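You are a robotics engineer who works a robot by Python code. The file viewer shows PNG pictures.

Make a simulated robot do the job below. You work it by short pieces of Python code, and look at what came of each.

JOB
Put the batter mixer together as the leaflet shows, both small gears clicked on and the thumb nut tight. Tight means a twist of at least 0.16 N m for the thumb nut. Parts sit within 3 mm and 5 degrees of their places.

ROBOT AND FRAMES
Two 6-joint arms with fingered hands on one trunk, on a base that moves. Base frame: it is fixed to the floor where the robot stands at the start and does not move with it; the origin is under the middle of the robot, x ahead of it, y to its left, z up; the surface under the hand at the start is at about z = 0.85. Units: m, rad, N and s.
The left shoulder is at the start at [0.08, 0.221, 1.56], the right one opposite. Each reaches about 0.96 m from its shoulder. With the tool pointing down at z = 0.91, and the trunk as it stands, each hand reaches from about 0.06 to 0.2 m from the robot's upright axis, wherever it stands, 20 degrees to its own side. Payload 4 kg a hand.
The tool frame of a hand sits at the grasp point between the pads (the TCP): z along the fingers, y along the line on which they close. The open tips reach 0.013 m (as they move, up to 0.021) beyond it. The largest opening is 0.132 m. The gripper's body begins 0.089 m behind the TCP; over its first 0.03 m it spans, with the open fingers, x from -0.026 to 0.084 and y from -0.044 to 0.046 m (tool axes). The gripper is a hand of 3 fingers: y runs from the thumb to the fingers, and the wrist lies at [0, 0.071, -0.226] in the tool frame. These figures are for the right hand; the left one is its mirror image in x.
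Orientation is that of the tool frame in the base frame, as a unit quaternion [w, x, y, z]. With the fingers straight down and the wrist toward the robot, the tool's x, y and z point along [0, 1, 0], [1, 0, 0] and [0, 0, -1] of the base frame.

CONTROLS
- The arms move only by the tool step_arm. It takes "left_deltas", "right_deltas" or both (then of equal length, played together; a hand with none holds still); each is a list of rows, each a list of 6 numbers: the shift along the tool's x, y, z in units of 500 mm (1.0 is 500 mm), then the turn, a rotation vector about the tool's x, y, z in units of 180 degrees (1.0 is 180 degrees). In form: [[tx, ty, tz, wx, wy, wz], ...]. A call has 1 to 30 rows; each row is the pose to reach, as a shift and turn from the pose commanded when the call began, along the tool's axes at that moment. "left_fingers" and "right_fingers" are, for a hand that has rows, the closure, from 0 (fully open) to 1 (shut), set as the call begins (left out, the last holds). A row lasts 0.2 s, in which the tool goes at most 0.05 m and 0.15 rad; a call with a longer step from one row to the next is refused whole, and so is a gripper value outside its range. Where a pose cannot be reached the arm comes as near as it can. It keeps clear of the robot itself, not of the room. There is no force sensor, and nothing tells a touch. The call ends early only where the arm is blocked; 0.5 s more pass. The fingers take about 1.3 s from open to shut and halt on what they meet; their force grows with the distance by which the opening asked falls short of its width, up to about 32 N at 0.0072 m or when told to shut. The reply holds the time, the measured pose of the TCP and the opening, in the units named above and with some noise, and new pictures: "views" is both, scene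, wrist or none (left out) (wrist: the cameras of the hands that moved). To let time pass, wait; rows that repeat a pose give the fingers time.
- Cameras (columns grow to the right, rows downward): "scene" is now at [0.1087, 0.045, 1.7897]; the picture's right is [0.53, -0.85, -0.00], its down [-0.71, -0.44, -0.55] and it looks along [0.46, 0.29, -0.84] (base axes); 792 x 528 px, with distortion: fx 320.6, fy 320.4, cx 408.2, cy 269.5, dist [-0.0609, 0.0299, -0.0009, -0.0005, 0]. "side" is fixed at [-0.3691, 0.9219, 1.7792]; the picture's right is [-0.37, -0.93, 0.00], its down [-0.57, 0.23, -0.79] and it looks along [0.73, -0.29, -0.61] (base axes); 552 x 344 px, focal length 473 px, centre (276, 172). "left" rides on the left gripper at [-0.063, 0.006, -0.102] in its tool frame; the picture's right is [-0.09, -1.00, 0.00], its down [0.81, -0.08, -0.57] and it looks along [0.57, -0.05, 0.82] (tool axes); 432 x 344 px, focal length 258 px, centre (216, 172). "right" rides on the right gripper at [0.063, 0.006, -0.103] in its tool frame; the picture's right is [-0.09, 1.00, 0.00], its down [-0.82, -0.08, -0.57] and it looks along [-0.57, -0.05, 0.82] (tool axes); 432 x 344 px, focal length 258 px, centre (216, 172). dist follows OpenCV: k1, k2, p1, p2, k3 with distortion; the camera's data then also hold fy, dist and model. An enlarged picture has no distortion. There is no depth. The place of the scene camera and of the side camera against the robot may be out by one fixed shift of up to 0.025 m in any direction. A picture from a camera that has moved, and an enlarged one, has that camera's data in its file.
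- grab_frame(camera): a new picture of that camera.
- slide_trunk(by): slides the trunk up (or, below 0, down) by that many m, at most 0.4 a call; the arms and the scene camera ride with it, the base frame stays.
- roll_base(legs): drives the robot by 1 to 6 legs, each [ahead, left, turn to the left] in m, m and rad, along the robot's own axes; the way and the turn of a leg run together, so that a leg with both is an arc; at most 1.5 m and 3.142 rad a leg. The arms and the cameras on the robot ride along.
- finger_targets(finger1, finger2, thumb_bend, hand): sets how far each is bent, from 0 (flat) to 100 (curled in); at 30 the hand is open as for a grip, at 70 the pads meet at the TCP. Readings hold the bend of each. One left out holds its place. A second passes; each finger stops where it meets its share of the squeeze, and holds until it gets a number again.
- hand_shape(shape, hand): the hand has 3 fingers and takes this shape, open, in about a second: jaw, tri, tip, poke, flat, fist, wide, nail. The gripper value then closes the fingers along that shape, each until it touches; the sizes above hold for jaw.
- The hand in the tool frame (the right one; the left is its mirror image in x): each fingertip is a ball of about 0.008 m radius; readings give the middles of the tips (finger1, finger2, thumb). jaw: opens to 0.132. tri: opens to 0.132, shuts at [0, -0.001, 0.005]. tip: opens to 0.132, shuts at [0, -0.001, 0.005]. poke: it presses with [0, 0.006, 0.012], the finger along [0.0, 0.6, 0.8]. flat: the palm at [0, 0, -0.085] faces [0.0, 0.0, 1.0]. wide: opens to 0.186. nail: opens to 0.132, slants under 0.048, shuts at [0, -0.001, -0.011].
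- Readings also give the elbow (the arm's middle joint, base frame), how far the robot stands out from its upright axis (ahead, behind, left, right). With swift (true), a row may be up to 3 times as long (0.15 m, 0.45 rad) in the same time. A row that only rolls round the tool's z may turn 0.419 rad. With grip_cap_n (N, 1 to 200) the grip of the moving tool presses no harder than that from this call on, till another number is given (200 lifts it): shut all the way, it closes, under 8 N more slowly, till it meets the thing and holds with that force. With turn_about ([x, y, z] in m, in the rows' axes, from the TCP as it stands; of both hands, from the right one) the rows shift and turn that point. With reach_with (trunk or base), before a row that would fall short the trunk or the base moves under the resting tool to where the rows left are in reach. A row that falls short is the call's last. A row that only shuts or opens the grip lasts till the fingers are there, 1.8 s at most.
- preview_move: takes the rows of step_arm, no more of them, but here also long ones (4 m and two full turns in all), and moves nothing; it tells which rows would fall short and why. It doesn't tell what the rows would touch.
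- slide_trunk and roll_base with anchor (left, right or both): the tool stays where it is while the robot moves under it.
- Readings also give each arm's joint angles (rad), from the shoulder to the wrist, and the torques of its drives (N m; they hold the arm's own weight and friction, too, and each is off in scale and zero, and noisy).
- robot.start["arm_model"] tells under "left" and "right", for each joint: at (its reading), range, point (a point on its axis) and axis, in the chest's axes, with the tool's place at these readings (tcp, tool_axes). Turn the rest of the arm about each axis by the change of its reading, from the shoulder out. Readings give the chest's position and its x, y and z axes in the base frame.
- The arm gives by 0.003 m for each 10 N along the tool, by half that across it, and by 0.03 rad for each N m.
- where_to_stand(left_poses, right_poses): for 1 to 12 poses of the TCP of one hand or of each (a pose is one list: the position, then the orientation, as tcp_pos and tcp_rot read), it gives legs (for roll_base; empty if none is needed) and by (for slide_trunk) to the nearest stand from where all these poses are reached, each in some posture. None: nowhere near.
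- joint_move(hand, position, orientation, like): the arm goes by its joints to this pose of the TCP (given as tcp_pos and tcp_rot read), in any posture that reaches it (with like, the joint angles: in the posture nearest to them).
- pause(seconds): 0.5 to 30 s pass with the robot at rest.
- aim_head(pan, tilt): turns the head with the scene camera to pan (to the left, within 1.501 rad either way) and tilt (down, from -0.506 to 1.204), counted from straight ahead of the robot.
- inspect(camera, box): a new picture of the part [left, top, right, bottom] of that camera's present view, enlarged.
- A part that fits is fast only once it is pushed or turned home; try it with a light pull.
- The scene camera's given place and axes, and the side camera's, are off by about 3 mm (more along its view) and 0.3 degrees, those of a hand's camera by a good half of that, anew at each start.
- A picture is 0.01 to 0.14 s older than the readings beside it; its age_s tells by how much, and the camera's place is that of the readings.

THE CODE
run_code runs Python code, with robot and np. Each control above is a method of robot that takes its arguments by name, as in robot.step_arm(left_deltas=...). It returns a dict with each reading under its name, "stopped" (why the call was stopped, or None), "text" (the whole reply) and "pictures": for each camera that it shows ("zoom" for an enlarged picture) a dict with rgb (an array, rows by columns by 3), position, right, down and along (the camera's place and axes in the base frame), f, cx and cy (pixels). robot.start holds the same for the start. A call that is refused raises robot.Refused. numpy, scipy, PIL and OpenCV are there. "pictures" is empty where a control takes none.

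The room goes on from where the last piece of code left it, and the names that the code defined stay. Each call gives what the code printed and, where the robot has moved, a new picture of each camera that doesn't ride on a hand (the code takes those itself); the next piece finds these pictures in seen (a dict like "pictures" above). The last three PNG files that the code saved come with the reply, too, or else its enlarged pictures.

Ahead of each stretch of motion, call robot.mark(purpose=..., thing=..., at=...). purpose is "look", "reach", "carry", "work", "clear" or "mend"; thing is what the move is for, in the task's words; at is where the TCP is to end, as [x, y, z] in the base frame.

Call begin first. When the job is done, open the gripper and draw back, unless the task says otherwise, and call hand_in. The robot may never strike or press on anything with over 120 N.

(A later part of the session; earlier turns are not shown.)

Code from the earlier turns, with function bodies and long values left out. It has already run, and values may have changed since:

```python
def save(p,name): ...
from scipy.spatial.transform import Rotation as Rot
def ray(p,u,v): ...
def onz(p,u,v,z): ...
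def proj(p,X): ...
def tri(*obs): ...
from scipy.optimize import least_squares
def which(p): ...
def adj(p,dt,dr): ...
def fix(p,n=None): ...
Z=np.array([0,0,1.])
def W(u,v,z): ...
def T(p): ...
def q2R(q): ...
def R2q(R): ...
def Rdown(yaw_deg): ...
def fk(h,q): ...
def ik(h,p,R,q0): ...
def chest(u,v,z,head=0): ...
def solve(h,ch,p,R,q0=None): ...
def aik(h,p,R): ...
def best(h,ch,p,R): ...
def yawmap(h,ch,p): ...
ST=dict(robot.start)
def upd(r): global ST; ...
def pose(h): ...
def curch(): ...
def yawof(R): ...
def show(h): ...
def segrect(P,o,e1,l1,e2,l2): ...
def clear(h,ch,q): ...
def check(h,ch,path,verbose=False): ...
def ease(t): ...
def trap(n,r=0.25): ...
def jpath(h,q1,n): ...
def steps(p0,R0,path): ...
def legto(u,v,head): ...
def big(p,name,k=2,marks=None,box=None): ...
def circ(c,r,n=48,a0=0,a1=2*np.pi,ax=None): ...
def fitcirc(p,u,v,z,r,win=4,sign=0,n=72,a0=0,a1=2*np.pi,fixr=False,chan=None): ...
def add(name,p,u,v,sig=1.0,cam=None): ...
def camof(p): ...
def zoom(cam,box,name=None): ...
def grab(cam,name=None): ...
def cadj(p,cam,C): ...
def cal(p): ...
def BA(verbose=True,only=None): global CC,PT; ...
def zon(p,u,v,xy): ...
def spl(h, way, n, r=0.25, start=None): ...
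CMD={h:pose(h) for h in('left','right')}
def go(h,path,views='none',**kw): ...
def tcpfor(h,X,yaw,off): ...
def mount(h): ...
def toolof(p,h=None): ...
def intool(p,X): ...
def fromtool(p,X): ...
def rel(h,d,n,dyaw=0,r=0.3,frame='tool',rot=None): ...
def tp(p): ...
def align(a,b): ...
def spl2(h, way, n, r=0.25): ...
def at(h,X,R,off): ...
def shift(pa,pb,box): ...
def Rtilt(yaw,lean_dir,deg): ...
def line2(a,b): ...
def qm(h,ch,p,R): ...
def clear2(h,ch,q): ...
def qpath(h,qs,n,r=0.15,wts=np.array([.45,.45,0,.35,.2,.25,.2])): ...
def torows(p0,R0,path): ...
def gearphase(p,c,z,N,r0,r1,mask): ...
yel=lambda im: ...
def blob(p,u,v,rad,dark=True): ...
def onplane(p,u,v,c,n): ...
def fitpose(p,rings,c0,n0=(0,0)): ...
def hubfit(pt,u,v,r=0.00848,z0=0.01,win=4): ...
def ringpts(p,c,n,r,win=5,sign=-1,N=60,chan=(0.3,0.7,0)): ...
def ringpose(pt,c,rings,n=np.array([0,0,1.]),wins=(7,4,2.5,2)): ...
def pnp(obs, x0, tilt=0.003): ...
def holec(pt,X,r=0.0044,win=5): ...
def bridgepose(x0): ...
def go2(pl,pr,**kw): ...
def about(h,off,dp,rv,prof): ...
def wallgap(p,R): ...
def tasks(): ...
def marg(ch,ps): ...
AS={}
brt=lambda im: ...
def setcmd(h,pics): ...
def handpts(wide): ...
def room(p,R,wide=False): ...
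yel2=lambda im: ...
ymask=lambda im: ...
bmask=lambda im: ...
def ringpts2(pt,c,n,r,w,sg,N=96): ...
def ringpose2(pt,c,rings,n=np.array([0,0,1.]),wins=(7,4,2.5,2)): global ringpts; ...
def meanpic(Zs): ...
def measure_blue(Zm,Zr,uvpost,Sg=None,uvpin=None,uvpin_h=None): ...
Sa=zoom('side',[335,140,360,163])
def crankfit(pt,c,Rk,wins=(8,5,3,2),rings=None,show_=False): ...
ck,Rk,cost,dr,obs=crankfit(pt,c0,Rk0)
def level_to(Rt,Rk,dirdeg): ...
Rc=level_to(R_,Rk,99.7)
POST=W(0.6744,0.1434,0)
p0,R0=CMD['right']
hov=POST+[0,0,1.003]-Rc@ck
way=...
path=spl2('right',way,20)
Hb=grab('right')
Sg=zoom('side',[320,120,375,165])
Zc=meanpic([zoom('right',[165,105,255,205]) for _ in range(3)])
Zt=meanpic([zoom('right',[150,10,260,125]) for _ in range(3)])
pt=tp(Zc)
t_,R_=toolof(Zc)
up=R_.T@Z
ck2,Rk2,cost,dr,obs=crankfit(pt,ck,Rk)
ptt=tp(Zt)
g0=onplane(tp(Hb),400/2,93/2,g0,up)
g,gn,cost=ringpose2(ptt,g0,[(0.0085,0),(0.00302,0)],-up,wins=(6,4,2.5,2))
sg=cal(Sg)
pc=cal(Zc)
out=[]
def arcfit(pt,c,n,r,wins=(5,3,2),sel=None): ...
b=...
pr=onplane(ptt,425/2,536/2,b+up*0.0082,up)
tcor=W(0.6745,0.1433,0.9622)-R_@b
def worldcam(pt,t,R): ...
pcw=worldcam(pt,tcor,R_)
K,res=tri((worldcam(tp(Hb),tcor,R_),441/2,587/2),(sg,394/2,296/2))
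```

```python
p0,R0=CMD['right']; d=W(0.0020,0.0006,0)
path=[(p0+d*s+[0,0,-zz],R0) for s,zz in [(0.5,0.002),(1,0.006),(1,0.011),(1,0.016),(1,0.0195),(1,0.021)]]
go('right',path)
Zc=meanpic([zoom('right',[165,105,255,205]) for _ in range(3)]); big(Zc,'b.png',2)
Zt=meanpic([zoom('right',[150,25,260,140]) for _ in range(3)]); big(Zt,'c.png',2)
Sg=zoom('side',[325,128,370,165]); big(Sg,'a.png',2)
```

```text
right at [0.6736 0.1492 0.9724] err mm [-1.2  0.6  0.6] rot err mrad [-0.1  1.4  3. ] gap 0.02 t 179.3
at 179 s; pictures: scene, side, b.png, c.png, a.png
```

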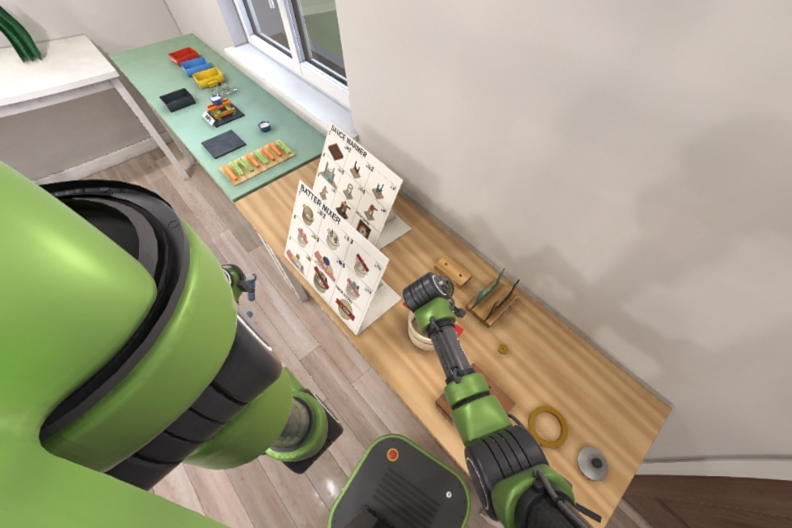

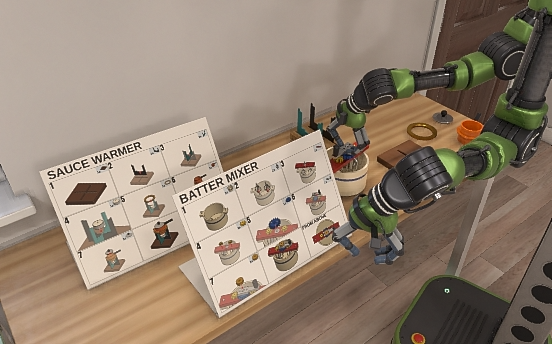

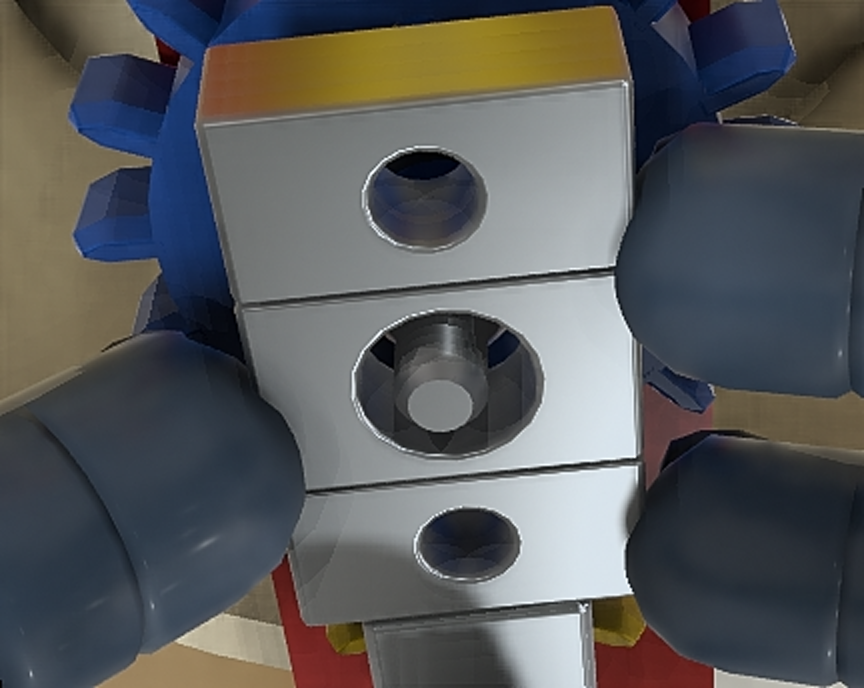

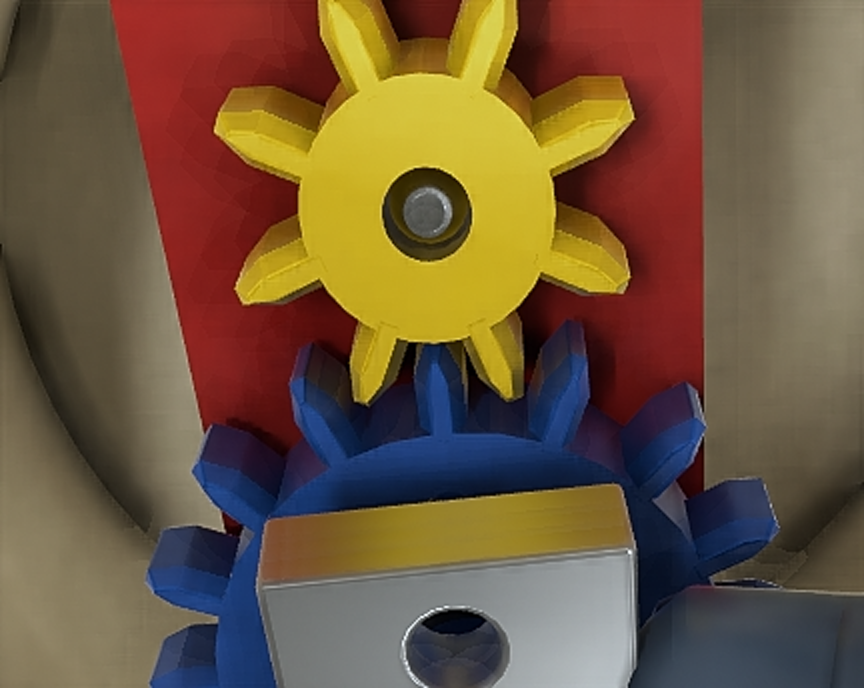

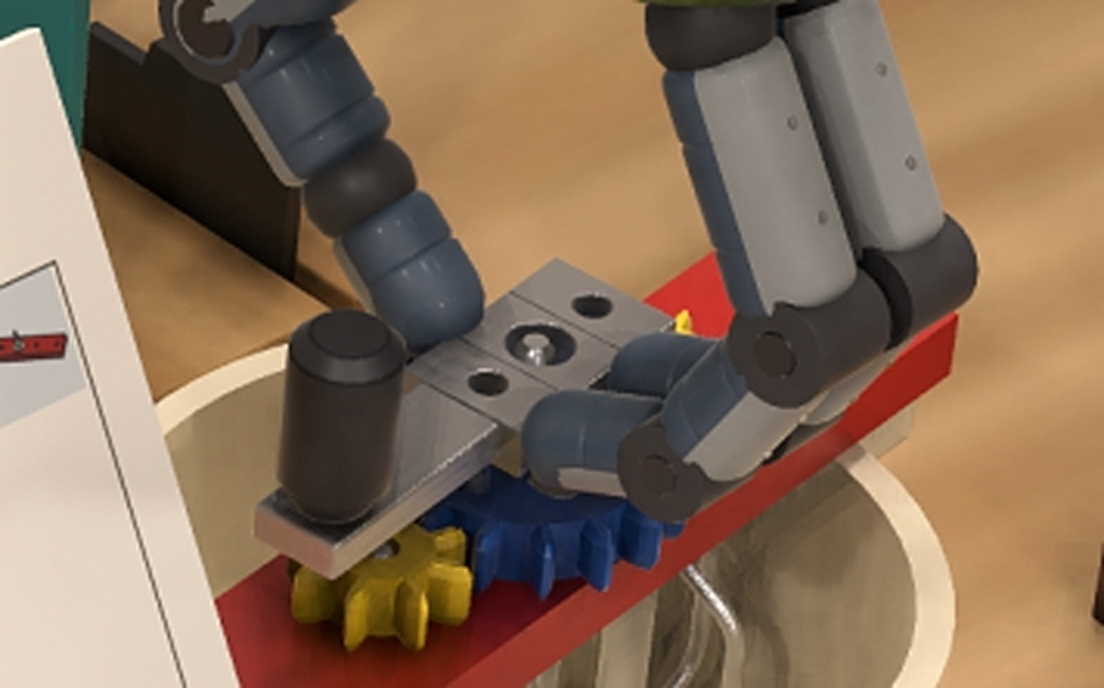

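```python
pt=tp(Zc); t_,R_=toolof(Zc); sg=cal(Sg); up=R_.T@Z
# shift the hand camera so that its ray through the post top meets the known post top
pc=cal(Zc); X,res=tri((pc,440/2,406/2),(sg,536/2,342/2)); print('post',T(X),res)
outs=[]
for uh,us in [((424,198),(591,307)),((447,383),(541,344)),((468,544),(488,383))]:
    Y,res=tri((pc,uh[0]/2,uh[1]/2),(sg,us[0]/2,us[1]/2)); outs.append(Y); print(T(Y-X)*1000,res)
d=T(outs[2]-outs[0]); print('dir',np.degrees(np.arctan2(d[1],d[0])),d)
ptt=tp(Zt); g0=onplane(ptt,427/2,213/2,g+R_.T@(Z*0.021),up)
g2,gn,cost=ringpose2(ptt,g0,[(0.0085,0),(0.00302,0)],-up,wins=(6,4,2.5,2)); print('gR',g2*1000,cost)
hole=onplane(pt,447/2,383/2,ck,Rk[:,2]); P=onplane(pt,440/2,406/2,g2+up*(0.9833-0.9624),up); print('post - hole',T(R_@(P-hole))*1000,'via gR',T(R_@(g2-hole)+AS['post2']-AS['gR2'])*1000)
print(ST['right_fingertips'])
```

```text
post [0.6744 0.1437 0.9831] [0.0003, 0.0003]
[  1.9805 -14.0494  -0.453 ] [0.0002, 0.0002]
[-0.2362 -1.0969 -0.787 ] [0.0002, 0.0002]
[-2.4996 12.2999 -1.2598] [0.0002, 0.0002]
dir 99.64956109820392 [-0.0045  0.0263 -0.0008]
gR [40.2158 -0.1158  7.1843] 9.7
post - hole [0.342  1.168  0.8217] via gR [0.162  1.4805 0.8027]
[[0.0112, 0.018, -0.0105], [-0.0113, 0.0183, -0.0093], [0.0003, -0.0187, -0.0133]]
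at 179 s; pictures: none, as the robot has not moved
```

```python
ax=np.cross(W(np.cos(np.radians(99.7)),np.sin(np.radians(99.7)),0),Z)
path=about('right',ck,W(0.00025,0.0011,0),ax*np.radians(1.2),[(0.7,0.001),(1,0.002),(1,0.002)])
go('right',path)
Zc=meanpic([zoom('right',[165,105,255,205]) for _ in range(3)]); big(Zc,'b.png',2)
Sg=zoom('side',[325,128,370,165]); big(Sg,'a.png',2)
```

```text
right at [0.6731 0.1511 0.9682] err mm [-1.9  1.2 -1.7] rot err mrad [-3.6 -0.1  1.9] gap 0.0202 t 180.1
at 180 s; pictures: scene, side, b.png, a.png
```

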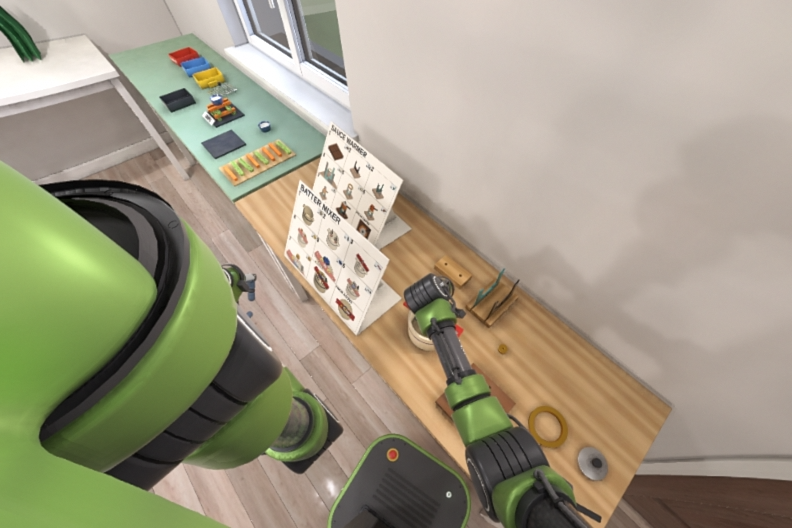

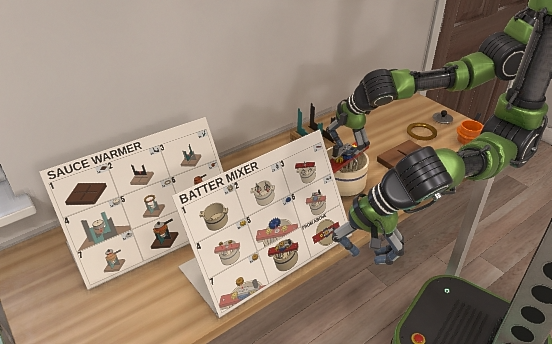

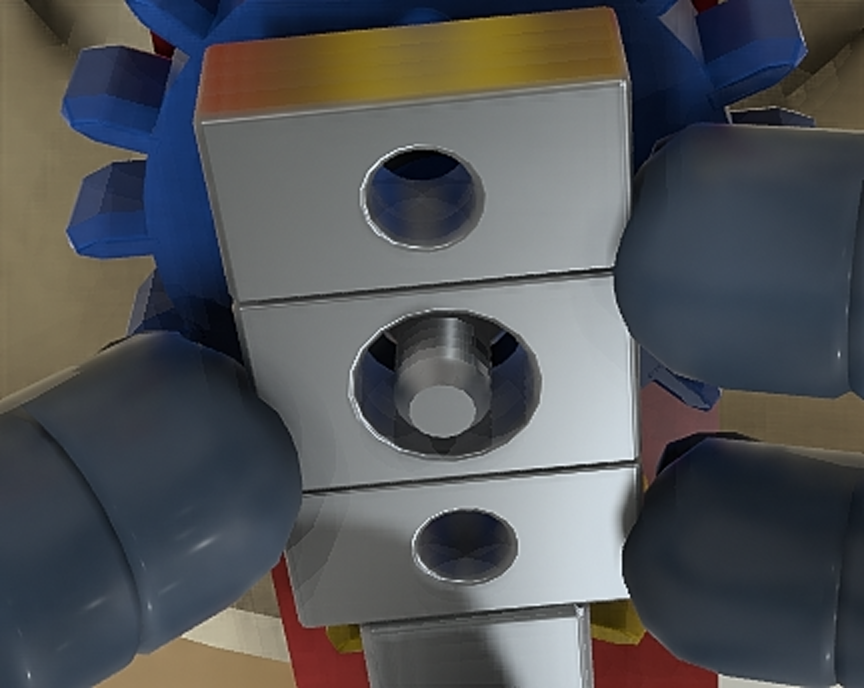

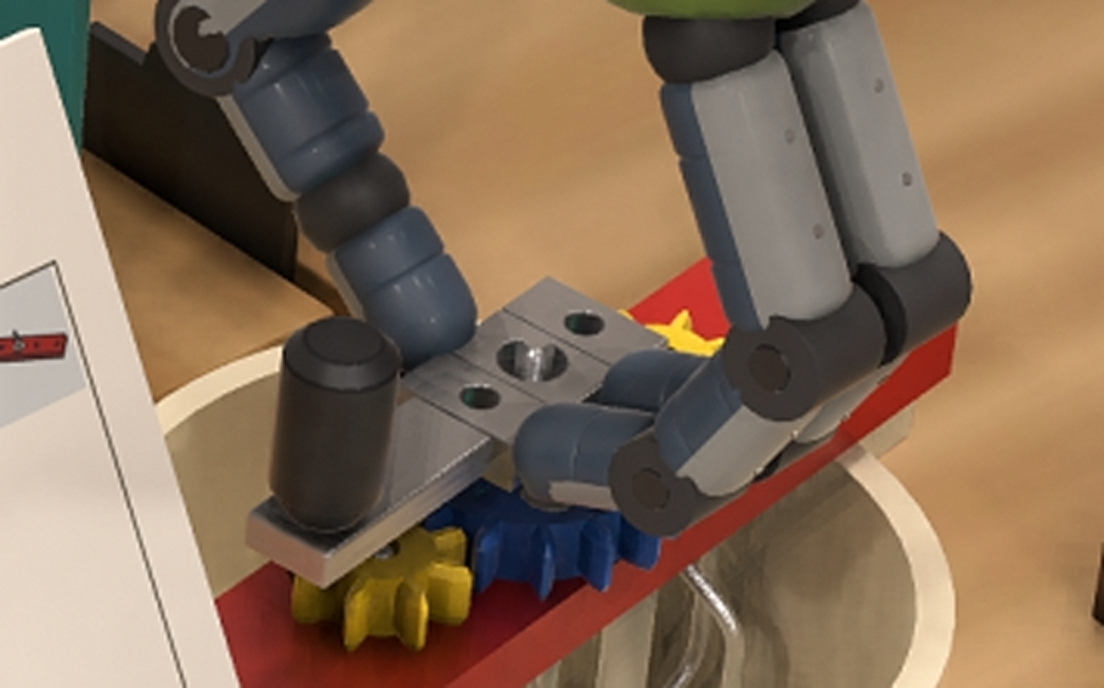

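```python
sg=cal(Sg); pc=cal(Zc); X,res=tri((pc,443/2,412/2),(sg,536/2,342/2)); print('post',T(X),res)
outs=[]
for uh,us in [((421,197),(584,323)),((444,383),(532,361)),((465,546),(480,398))]:
    Y,res=tri((pc,uh[0]/2,uh[1]/2),(sg,us[0]/2,us[1]/2)); outs.append(Y); print(T(Y-X)*1000,res)
d=T(outs[2]-outs[0]); print('dir',np.degrees(np.arctan2(d[1],d[0])),d)
```

```text
post [0.6745 0.1443 0.9836] [0.0008, 0.0008]
[  2.1101 -12.7527  -2.9692] [0.0008, 0.0008]
[-0.0452  0.4693 -3.4003] [0.0008, 0.0008]
[-2.3329 13.7821 -3.4364] [0.0008, 0.0008]
dir 99.50536306612345 [-0.0044  0.0265 -0.0005]
at 180 s; pictures: none, as the robot has not moved
```

```python
p0,R0=CMD['right']; d=W(0.0,-0.0004,0)
path=[(p0+d+[0,0,-zz],R0) for zz in (0.0015,0.0035,0.006,0.0085,0.0105)]
go('right',path)
print(ST['right_fingertips'],ST['right_joint torques'])
Zc=meanpic([zoom('right',[165,105,255,205]) for _ in range(2)]); big(Zc,'b.png',2)
Sg=zoom('side',[325,128,370,165]); big(Sg,'a.png',2)
```

```text
right at [0.673  0.1515 0.9635] err mm [-2.   2.1  4.1] rot err mrad [ 0.6 -1.9  4.6] gap 0.0206 t 181.2
[[0.0112, 0.018, -0.0105], [-0.0124, 0.017, -0.012], [0.0003, -0.0187, -0.0133]] [1.24, 15.37, -1.81, 4.83, -0.37, 0.19, -0.12]
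at 181 s; pictures: scene, side, b.png, a.png
```

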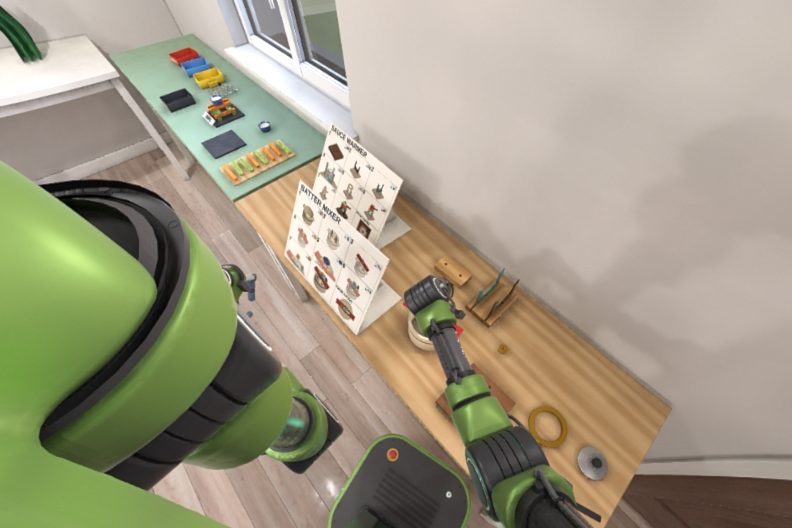

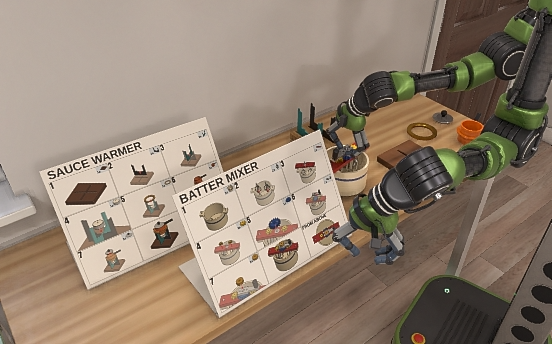

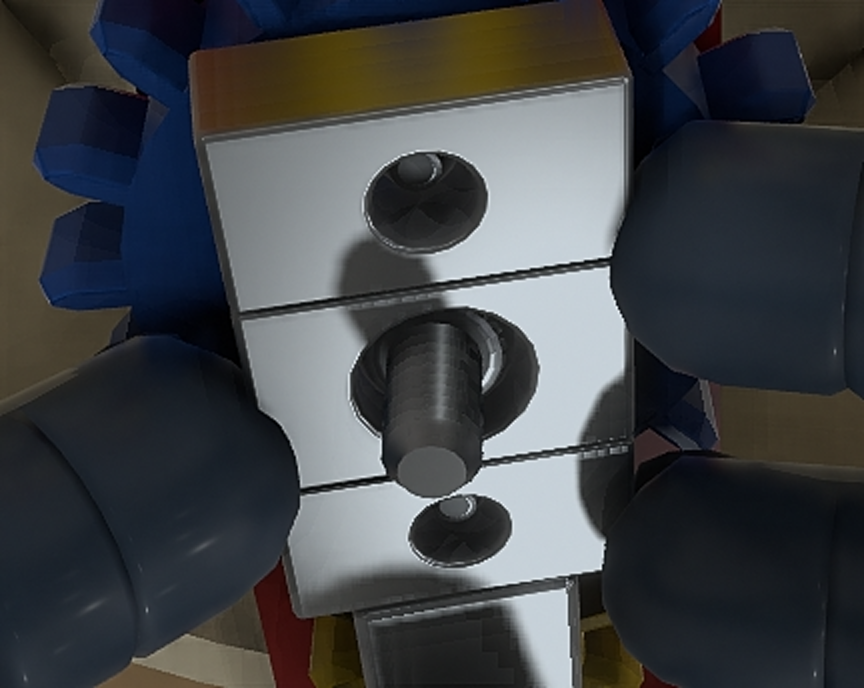

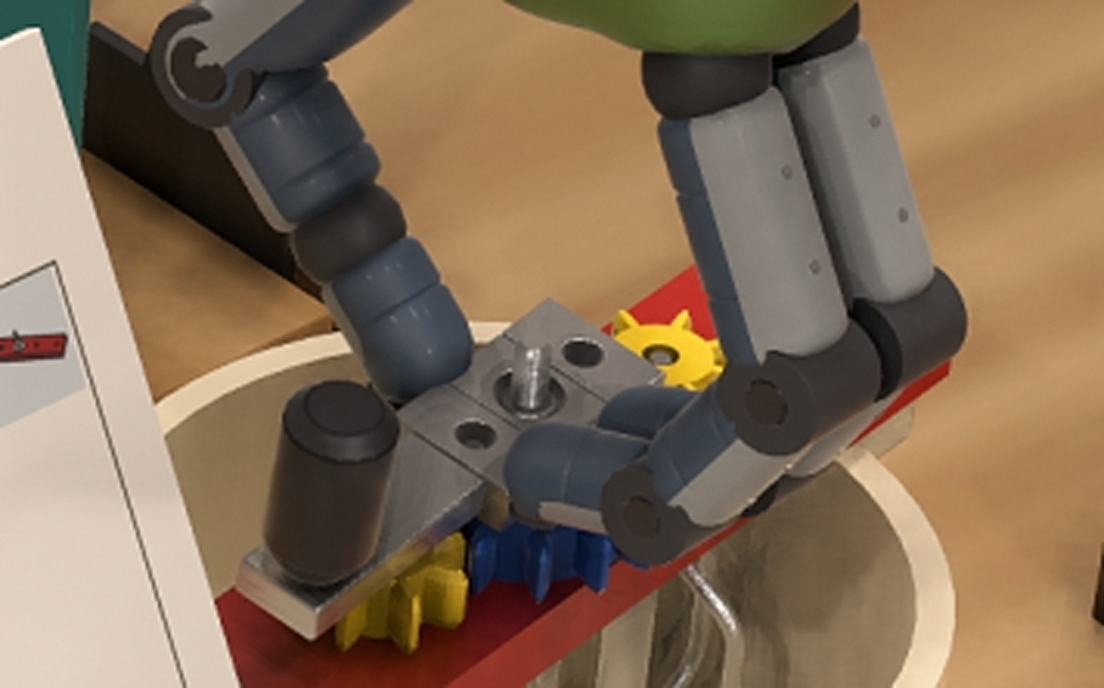

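```python
sg=cal(Sg); pc=cal(Zc); X,res=tri((pc,432/2,471/2),(sg,534/2,342/2)); print('post',T(X),res)
outs=[]
for uh,us in [((426,201),(582,353)),((443,376),(528,394)),((460,531),(475,435))]:
    Y,res=tri((pc,uh[0]/2,uh[1]/2),(sg,us[0]/2,us[1]/2)); outs.append(Y); print(T(Y-X)*1000,res)
d=T(outs[2]-outs[0]); print('dir',np.degrees(np.arctan2(d[1],d[0])),d,np.degrees(np.arcsin(d[2]/np.linalg.norm(d))))
for uh,us in [((628,78),(660,378)),((204,139),(552,298))]:
    Y,res=tri((pc,uh[0]/2,uh[1]/2),(sg,us[0]/2,us[1]/2)); print('corner',T(Y-X)*1000,res)
Hb=grab('right'); big(Hb,'b.png',2)
S2=zoom('side',[333,145,360,168]); big(S2,'a.png',2)
```

```text
post [0.6747 0.1433 0.9825] [0.0002, 0.0002]
[  1.2927 -12.6925  -8.1725] [0.0002, 0.0002]
[-0.5004  0.5026 -9.4592] [0.0003, 0.0003]
[ -2.6255  13.9212 -10.2944] [0.0001, 0.0001]
dir 98.3751217461694 [-0.0039  0.0266 -0.0021] -4.509975122177001
corner [ -9.1154 -19.9403 -10.2439] [0.0003, 0.0003]
corner [ 13.1198 -17.1025  -5.9256] [0.0001, 0.0001]
at 181 s; pictures: b.png, a.png
```

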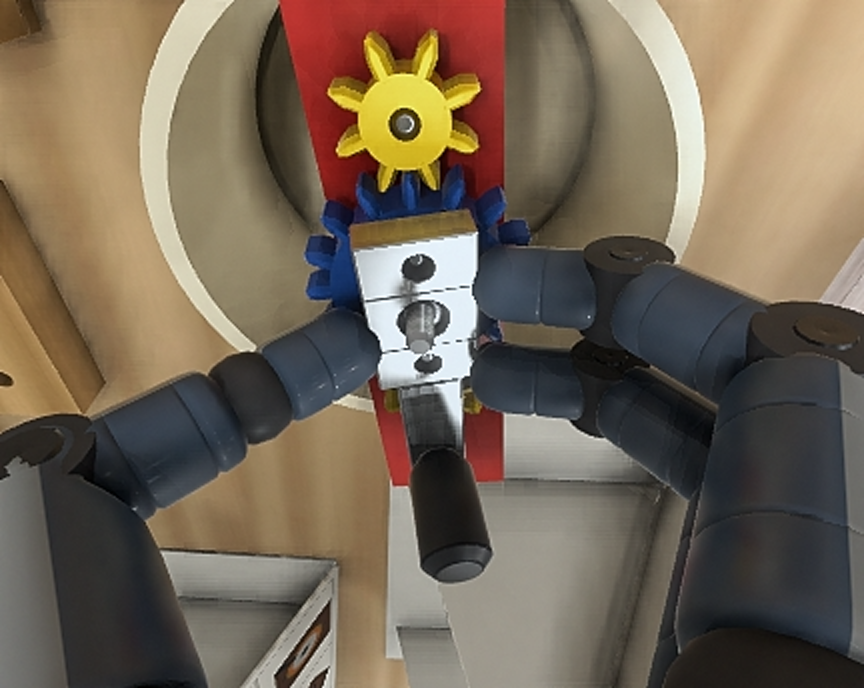

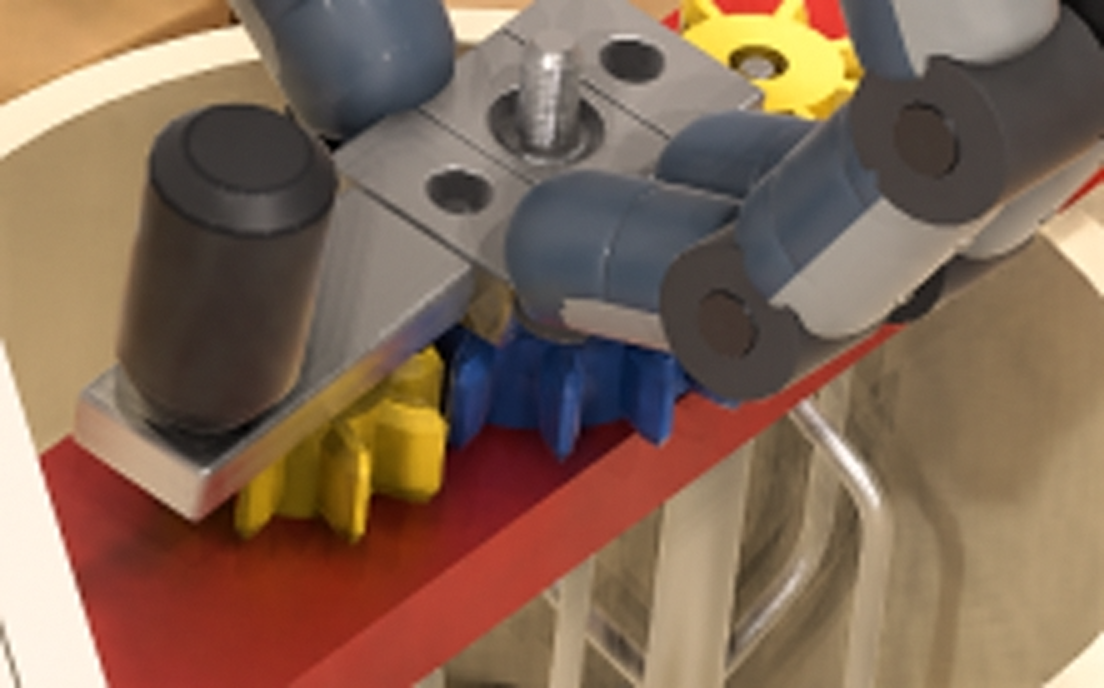

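```python
p0,R0=CMD['right']
robot.mark(purpose='clear',thing='crank',at=list(map(float,p0+[0,0,0.005])))
go('right',[(p0+[0,0,0.003],R0),(p0+[0,0,0.005],R0),(p0+[0,0,0.005],R0)],fingers=0.74)
print(ST['right_fingertips'],ST['right_joint torques'])
Zc=meanpic([zoom('right',[165,105,255,205]) for _ in range(2)]); big(Zc,'b.png',2)
Sg=zoom('side',[325,128,370,165]); big(Sg,'a.png',2)
```

```text
right at [0.6729 0.1498 0.9666] err mm [-2.   0.3  2.2] rot err mrad [-2.3 -1.6  1.8] gap 0.0336 t 182.4
[[0.0118, 0.025, -0.0112], [-0.0122, 0.0243, -0.0112], [0.0004, -0.0263, -0.0117]] [0.59, 18.84, -1.83, 7.11, -0.35, 0.18, -0.16]
at 182 s; pictures: scene, side, b.png, a.png
```

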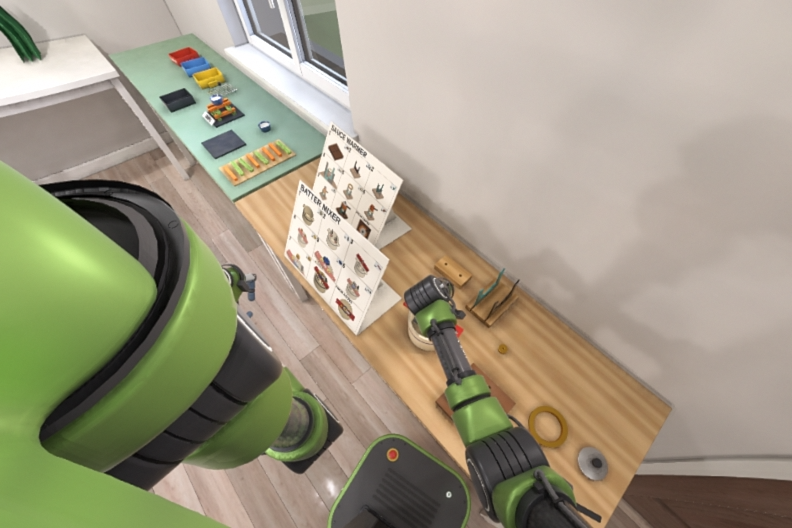

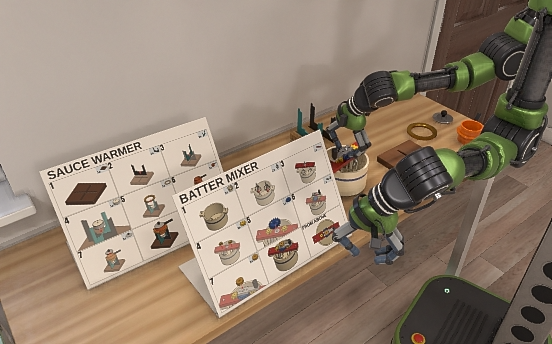

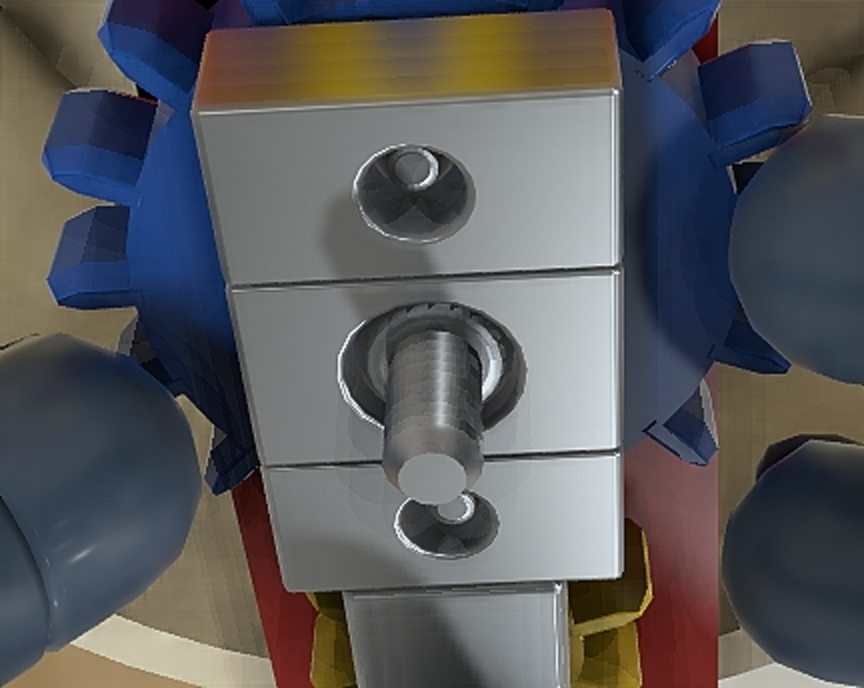

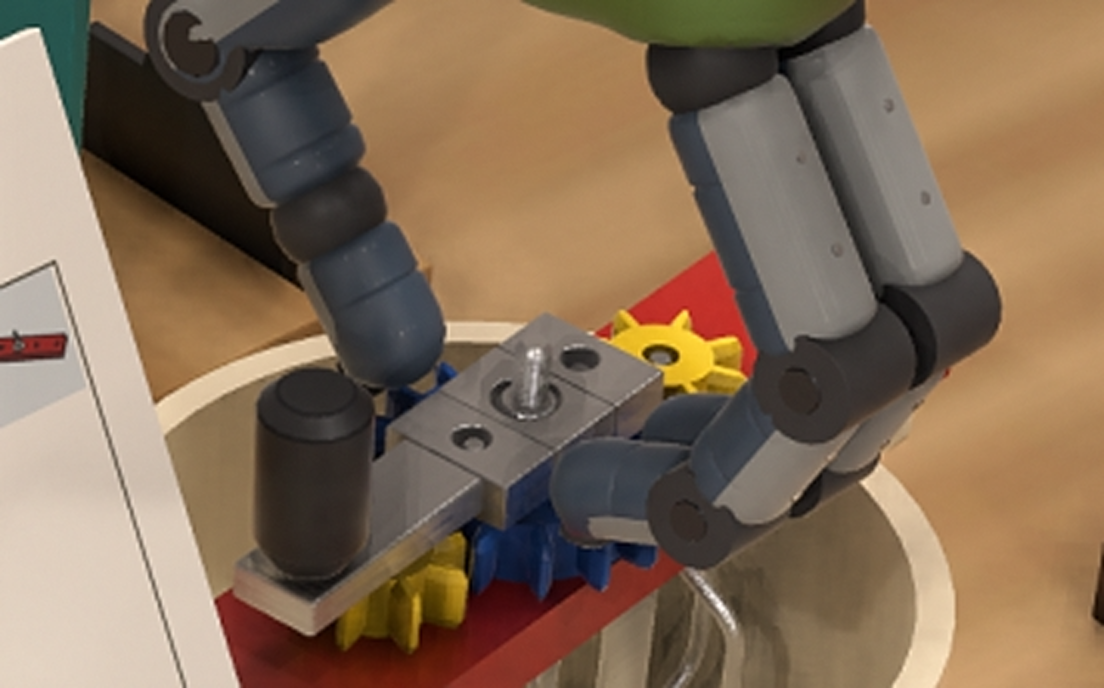

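```python
sg=cal(Sg); pc=cal(Zc); X,res=tri((pc,433/2,479/2),(sg,535/2,343/2)); print('post',T(X),res)
outs=[]
for uh,us in [((414,193),(578,358)),((431,371),(525,399)),((446,523),(471,438))]:
    Y,res=tri((pc,uh[0]/2,uh[1]/2),(sg,us[0]/2,us[1]/2)); outs.append(Y); print(T(Y-X)*1000,res)
d=T(outs[2]-outs[0]); print('dir',np.degrees(np.arctan2(d[1],d[0])),d,np.degrees(np.arcsin(d[2]/np.linalg.norm(d))))
for uh,us in [((620,92),(661,372)),((198,112),(546,314)),((622,575),(503,490)),((285,590),(384,428))]:
    Y,res=tri((pc,uh[0]/2,uh[1]/2),(sg,us[0]/2,us[1]/2)); print('corner',T(Y-X)*1000,res)
S2=zoom('side',[333,145,360,168]); big(S2,'a.png',2)
print(T(zon(sg,503/2,528/2,Y*0+W(0.6744,0.1434,0)+R_@[0,0,0]) ) if False else '')
```

```text
post [0.6748 0.1441 0.9831] [0.0008, 0.0008]
[  2.2228 -12.8732  -9.7049] [0.0006, 0.0006]
[  0.3188   0.4493 -10.73  ] [0.0007, 0.0007]
[ -1.5325  13.7225 -11.4101] [0.0007, 0.0007]
dir 98.03692579318489 [-0.0038  0.0266 -0.0017] -3.632550243796923
corner [ -8.649  -20.2527  -9.5323] [0.0006, 0.0006]
corner [ 14.218  -17.2972  -9.5952] [0.0007, 0.0007]
corner [-14.0593  18.5682 -12.2384] [0.0006, 0.0006]
corner [  9.3769  21.7302 -12.2239] [0.0006, 0.0006]

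at 182 s; pictures: a.png
```

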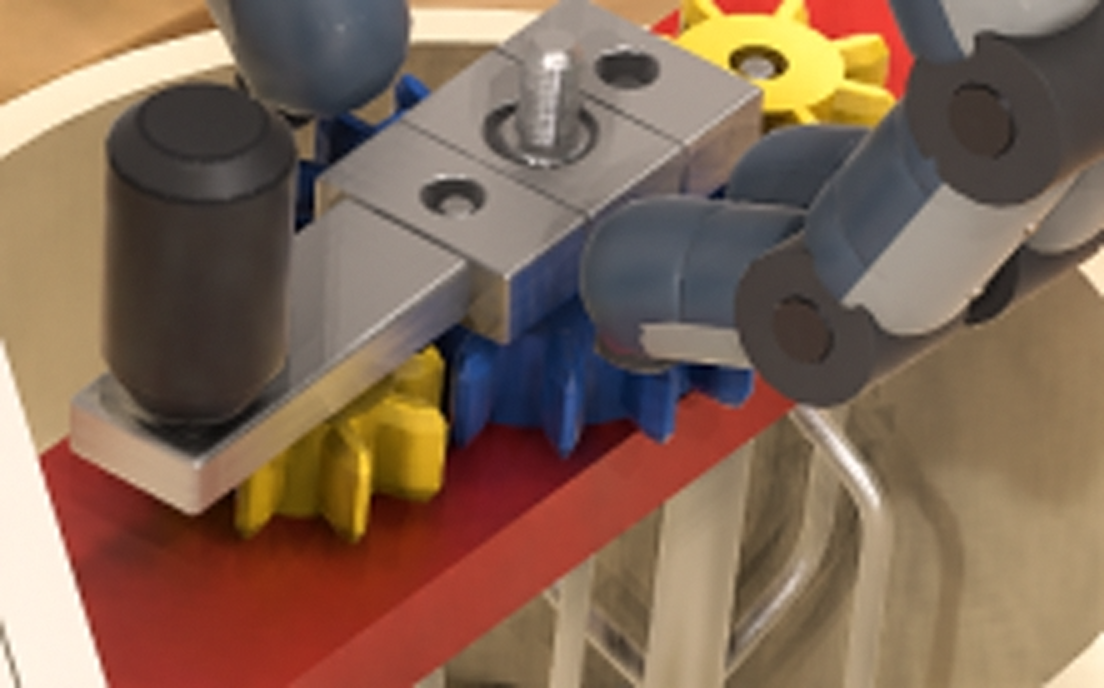

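```python
Yc=X+W(-0.01406,0.01857,-0.01224); print('block bottom corner',T(zon(sg,503/2,528/2,Yc)),T(Yc))
Cn=meanpic([zoom('scene',[491,340,515,358]) for _ in range(3)]); big(Cn,'a.png',1)
Sn=meanpic([zoom('side',[356,130,376,148]) for _ in range(3)]); big(Sn,'b.png',2)
```

```text
block bottom corner [0.6599 0.1619 0.9635] [0.6607 0.1627 0.9709]
at 182 s; pictures: a.png, b.png
```

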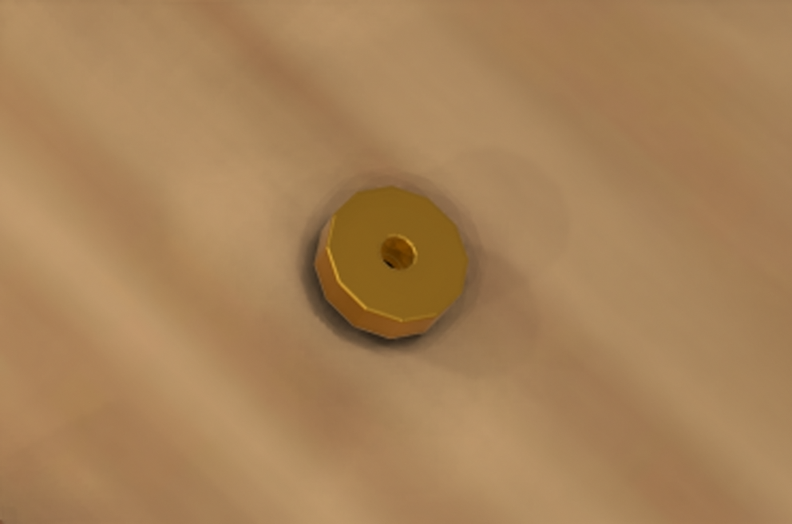

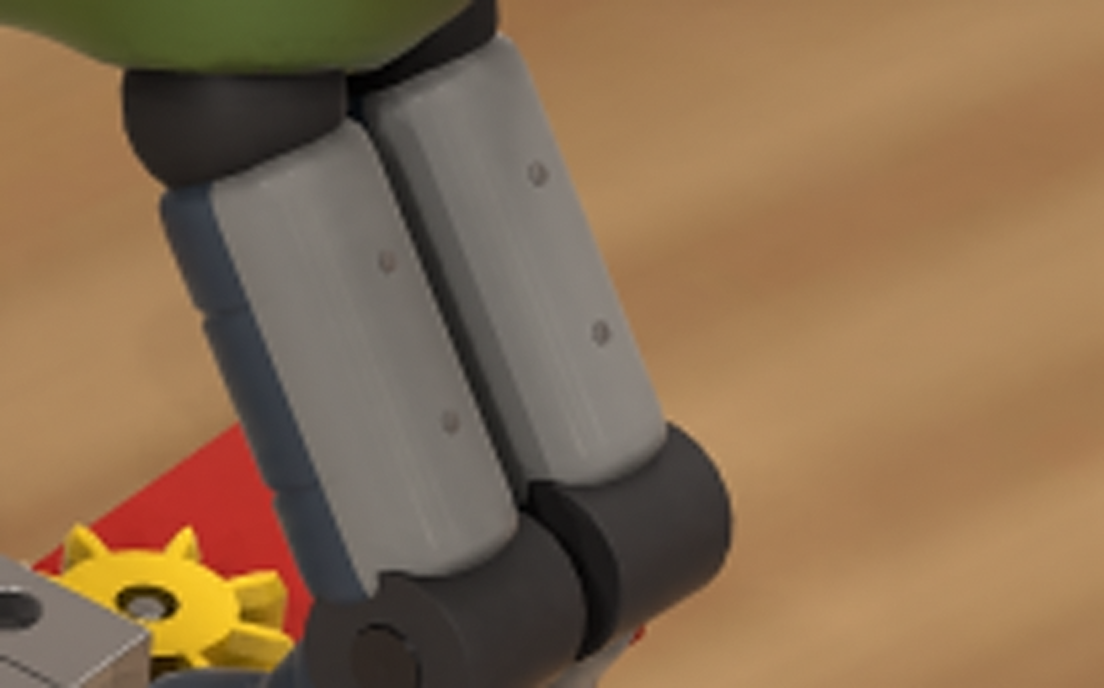

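```python
cn=cal(Cn); c=onz(cn,398,252,0.8625); print(T(c))
an=[]
for u,v in [(329,249),(334,215),(357,192),(392,187),(468,257),(436,315),(402,320),(367,308),(341,283)]:
    d=T(onz(cn,u,v,0.8625)-c); a=np.degrees(np.arctan2(d[1],d[0])); an.append(a); print(round(a%30,1),round(np.linalg.norm(d)*1000,1))
va=np.degrees(np.angle(np.mean(np.exp(1j*np.radians(np.array(an)*12)))))/12%30; print('vertex',va,'flat',(va+15)%30)
NU=c.copy()
ch=curch()
for y in (160,170,180,190,200,210): print(y,round(best('right',ch,W(0.7883,-0.0514,0.866),Rdown(y))[0],2),room(W(0.7883,-0.0514,0.91),Rdown(y),True))
for zz in (1.01,0.995,0.985):
    print(zz,[(y,round(float(best('right',ch,W(0.6744,0.1434,zz),Rdown(y))[0]),2)) for y in (110,115,120,125,130,140,215,220,225,228,230,235)])
```

```text
[ 0.788  -0.0513  0.8625]
14.8 13.6
14.0 13.7
13.9 13.7
13.0 13.4
13.1 13.7
10.2 13.8
11.2 13.8
12.2 13.8
14.4 13.8
vertex 13.004809463590687 flat 28.00480946359069
160 0.87 (0.1407, 0.0691)
170 0.93 (0.1389, 0.0676)
180 0.93 (0.1397, 0.0662)
190 0.7 (0.1389, 0.067)
200 0.43 (0.1407, 0.0544)
210 0.11 (0.145, 0.042)
1.01 [(110, 0.18), (115, 0.19), (120, 0.21), (125, 0.23), (130, 0.25), (140, 0.32), (215, 0.43), (220, 0.33), (225, 0.21), (228, 0.14), (230, 0.1), (235, -0.02)]
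0.995 [(110, -9.0), (115, 0.28), (120, 0.27), (125, 0.29), (130, 0.31), (140, 0.36), (215, 0.45), (220, 0.34), (225, 0.23), (228, 0.15), (230, 0.11), (235, -0.02)]
0.985 [(110, -9.0), (115, -9.0), (120, 0.33), (125, 0.34), (130, 0.35), (140, 0.4), (215, 0.47), (220, 0.35), (225, 0.23), (228, 0.16), (230, 0.11), (235, -0.01)]
at 182 s; pictures: none, as the robot has not moved
```

```python
p0,R0=CMD['right']; Rn=Rdown(178); hovN=W(0.7895,-0.052,0.905)
way=[(p0+[0,0,0.028],R0),(W(0.70,0.09,1.0),Rdown(186)),(W(0.765,-0.02,0.965),Rn),(hovN,Rn)]
path=spl2('right',way,13); print(steps(p0,R0,path),check('right',curch(),path),min(room(p,R)[1] for p,R in path))
for p,R in path: print(T(p))
robot.mark(purpose='reach',thing='thumb nut',at=list(map(float,W(0.788,-0.0513,0.865))))
go('right',path)
upd(robot.hand_shape(shape='jaw',hand='right')); print(ST['right_fingertips'])
Hb=grab('right'); big(Hb,'b.png',2)
Zn=meanpic([zoom('right',[175,75,255,150]) for _ in range(4)]); big(Zn,'c.png',2)
Ca=meanpic([zoom('scene',[408,295,456,333]) for _ in range(2)]); big(Ca,'a.png',1)
```

```text
(np.float64(0.03350206812253891), 0.046350345494261314) (np.float64(0.744), {'leaf': 0.104, 'leaf2': 0.323, 'wall': 0.145}) 0.0505
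[0.675  0.1494 0.9734]
[0.675  0.1494 0.9903]
[0.6785 0.1405 0.9962]
[0.6911 0.1097 0.9994]
[0.7044 0.0813 0.9997]
[0.7185 0.055  0.9961]
[0.7337 0.0287 0.989 ]
[0.7488 0.0043 0.9793]
[ 0.7624 -0.0163  0.9677]
[ 0.7738 -0.0322  0.951 ]
[ 0.7824 -0.0436  0.9286]
[ 0.7874 -0.0497  0.9122]
[ 0.7895 -0.052   0.905 ]
right at [ 0.7892 -0.0508  0.9062] err mm [-0.3  1.2  1.2] rot err mrad [-4.8 -3.6  2.4] gap 0.0346 t 185.6
[[0.0119, 0.0712, 0.0056], [-0.0116, 0.0711, 0.0062], [0.0002, -0.0739, 0.0049]]
at 187 s; pictures: scene, side, b.png, c.png, a.png
```

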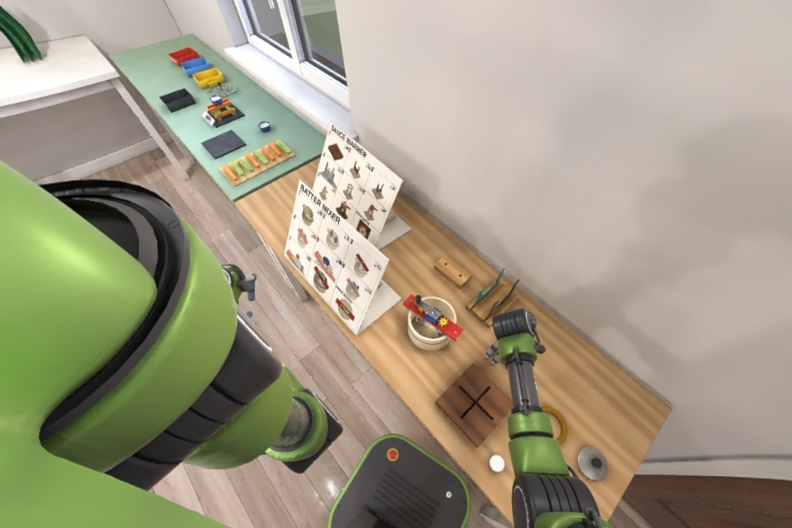

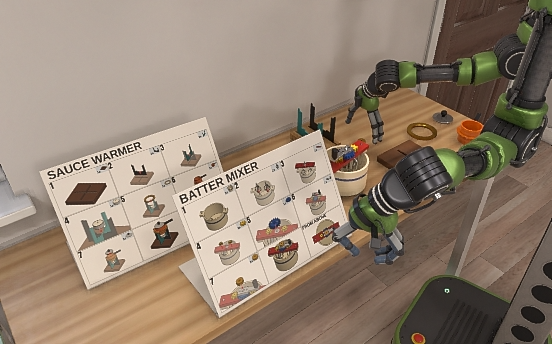

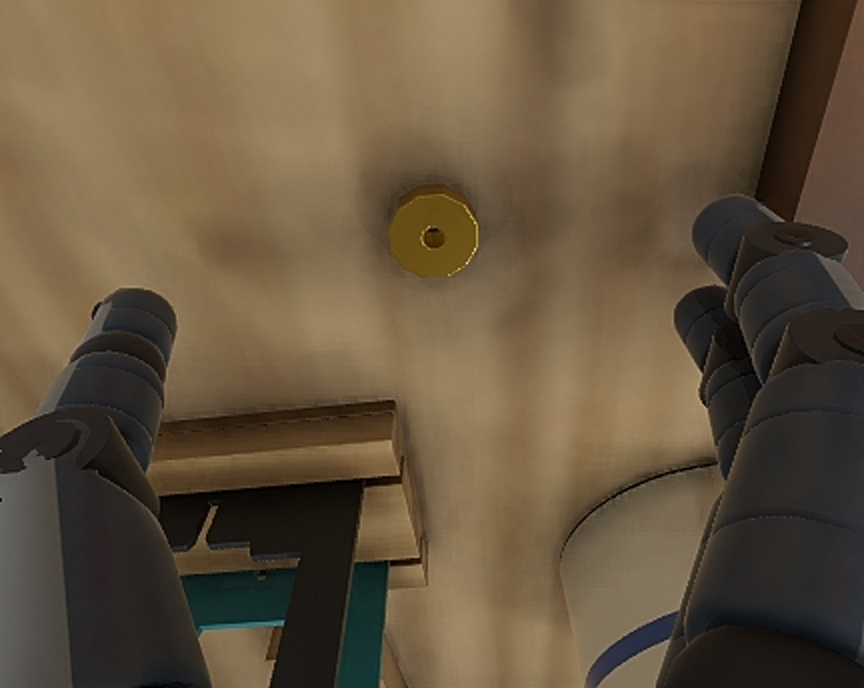

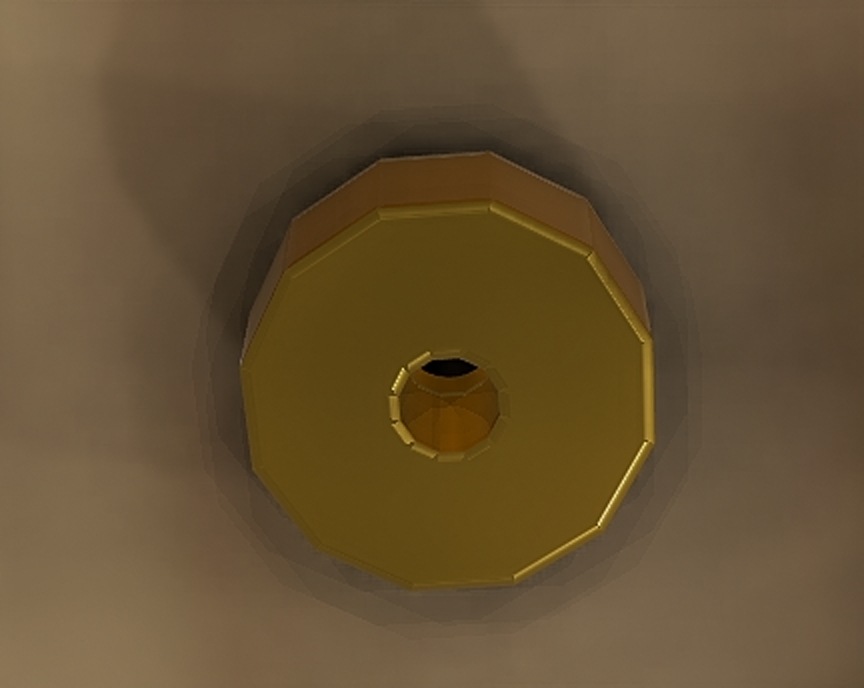

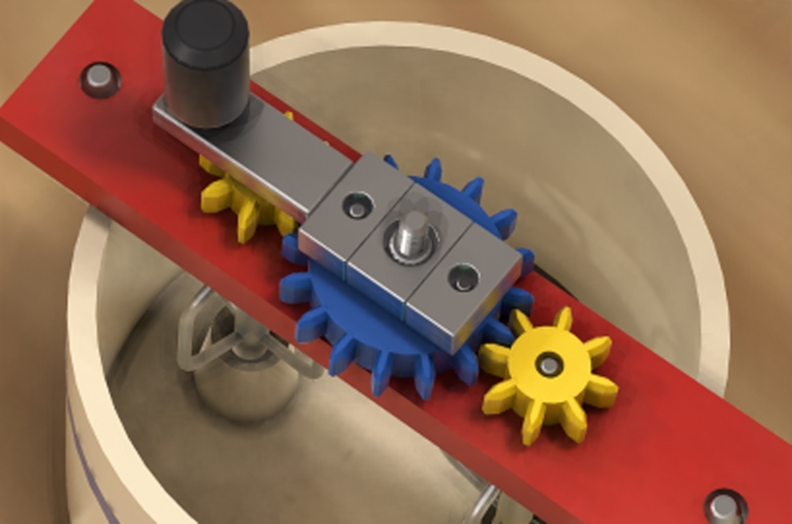

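```python
pn=cal(Zn); t_,R_=toolof(Zn)
V=[(380,207),(491,201),(591,251),(651,340),(653,442),(602,530),(515,583),(412,589),(319,551),(253,467),(241,363),(285,269)]
sn=cal(meanpic([zoom('side',[356,130,376,148]) for _ in range(2)])); big(sn,'b.png',2)
P=np.array([onz(pn,u/2,v/2,0.8625) for u,v in V]); c=P.mean(0); print(T(c),np.linalg.norm(P-c,axis=1).mean(),np.round([np.degrees(np.arctan2(*T(q-c)[1::-1]))%30 for q in P],1),yawof(R_))
for k,uv in [(0,(381,158)),(1,(488,151)),(2,(587,199)),(11,(294,218))]: print('body bottom',zon(pn,uv[0]/2,uv[1]/2,P[k])[2])
print('hole',T(onz(pn,450/2,405/2,0.8625)),np.linalg.norm(onz(pn,398/2,408/2,0.8625)-onz(pn,502/2,403/2,0.8625)))
far=onz(pn,451/2,455/2,0.8625); print('hole wall seam',zon(pn,450/2,396/2,far)[2],'hole bottom',zon(pn,450/2,377/2,far)[2])
print('in tool',R_.T@(c-t_),T(t_),T(CMD['right'][0]))
Sa=meanpic([zoom('side',[330,135,365,165]) for _ in range(2)]); big(Sa,'a.png',2)
```

```text
Traceback (most recent call last):
  File "code163", line 4, in <module>
    P=np.array([onz(pn,u/2,v/2,0.8625) for u,v in V]); c=P.mean(0); print(T(c),np.linalg.norm(P-c,axis=1).mean(),np.round([np.degrees(np.arctan2(*T(q-c)[1::-1]))%30 for q in P],1),yawof(R_))
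                                                                          ~^^^
  File "code12", line 6, in T
    def T(p): p=np.asarray(p); return np.array([p@U,p@V,p[2]])
                                                    ~^~
ValueError: matmul: Input operand 1 has a mismatch in its core dimension 0, with gufunc signature (n?,k),(k,m?)->(n?,m?) (size 12 is different from 3)
at 187 s; pictures: b.png
```

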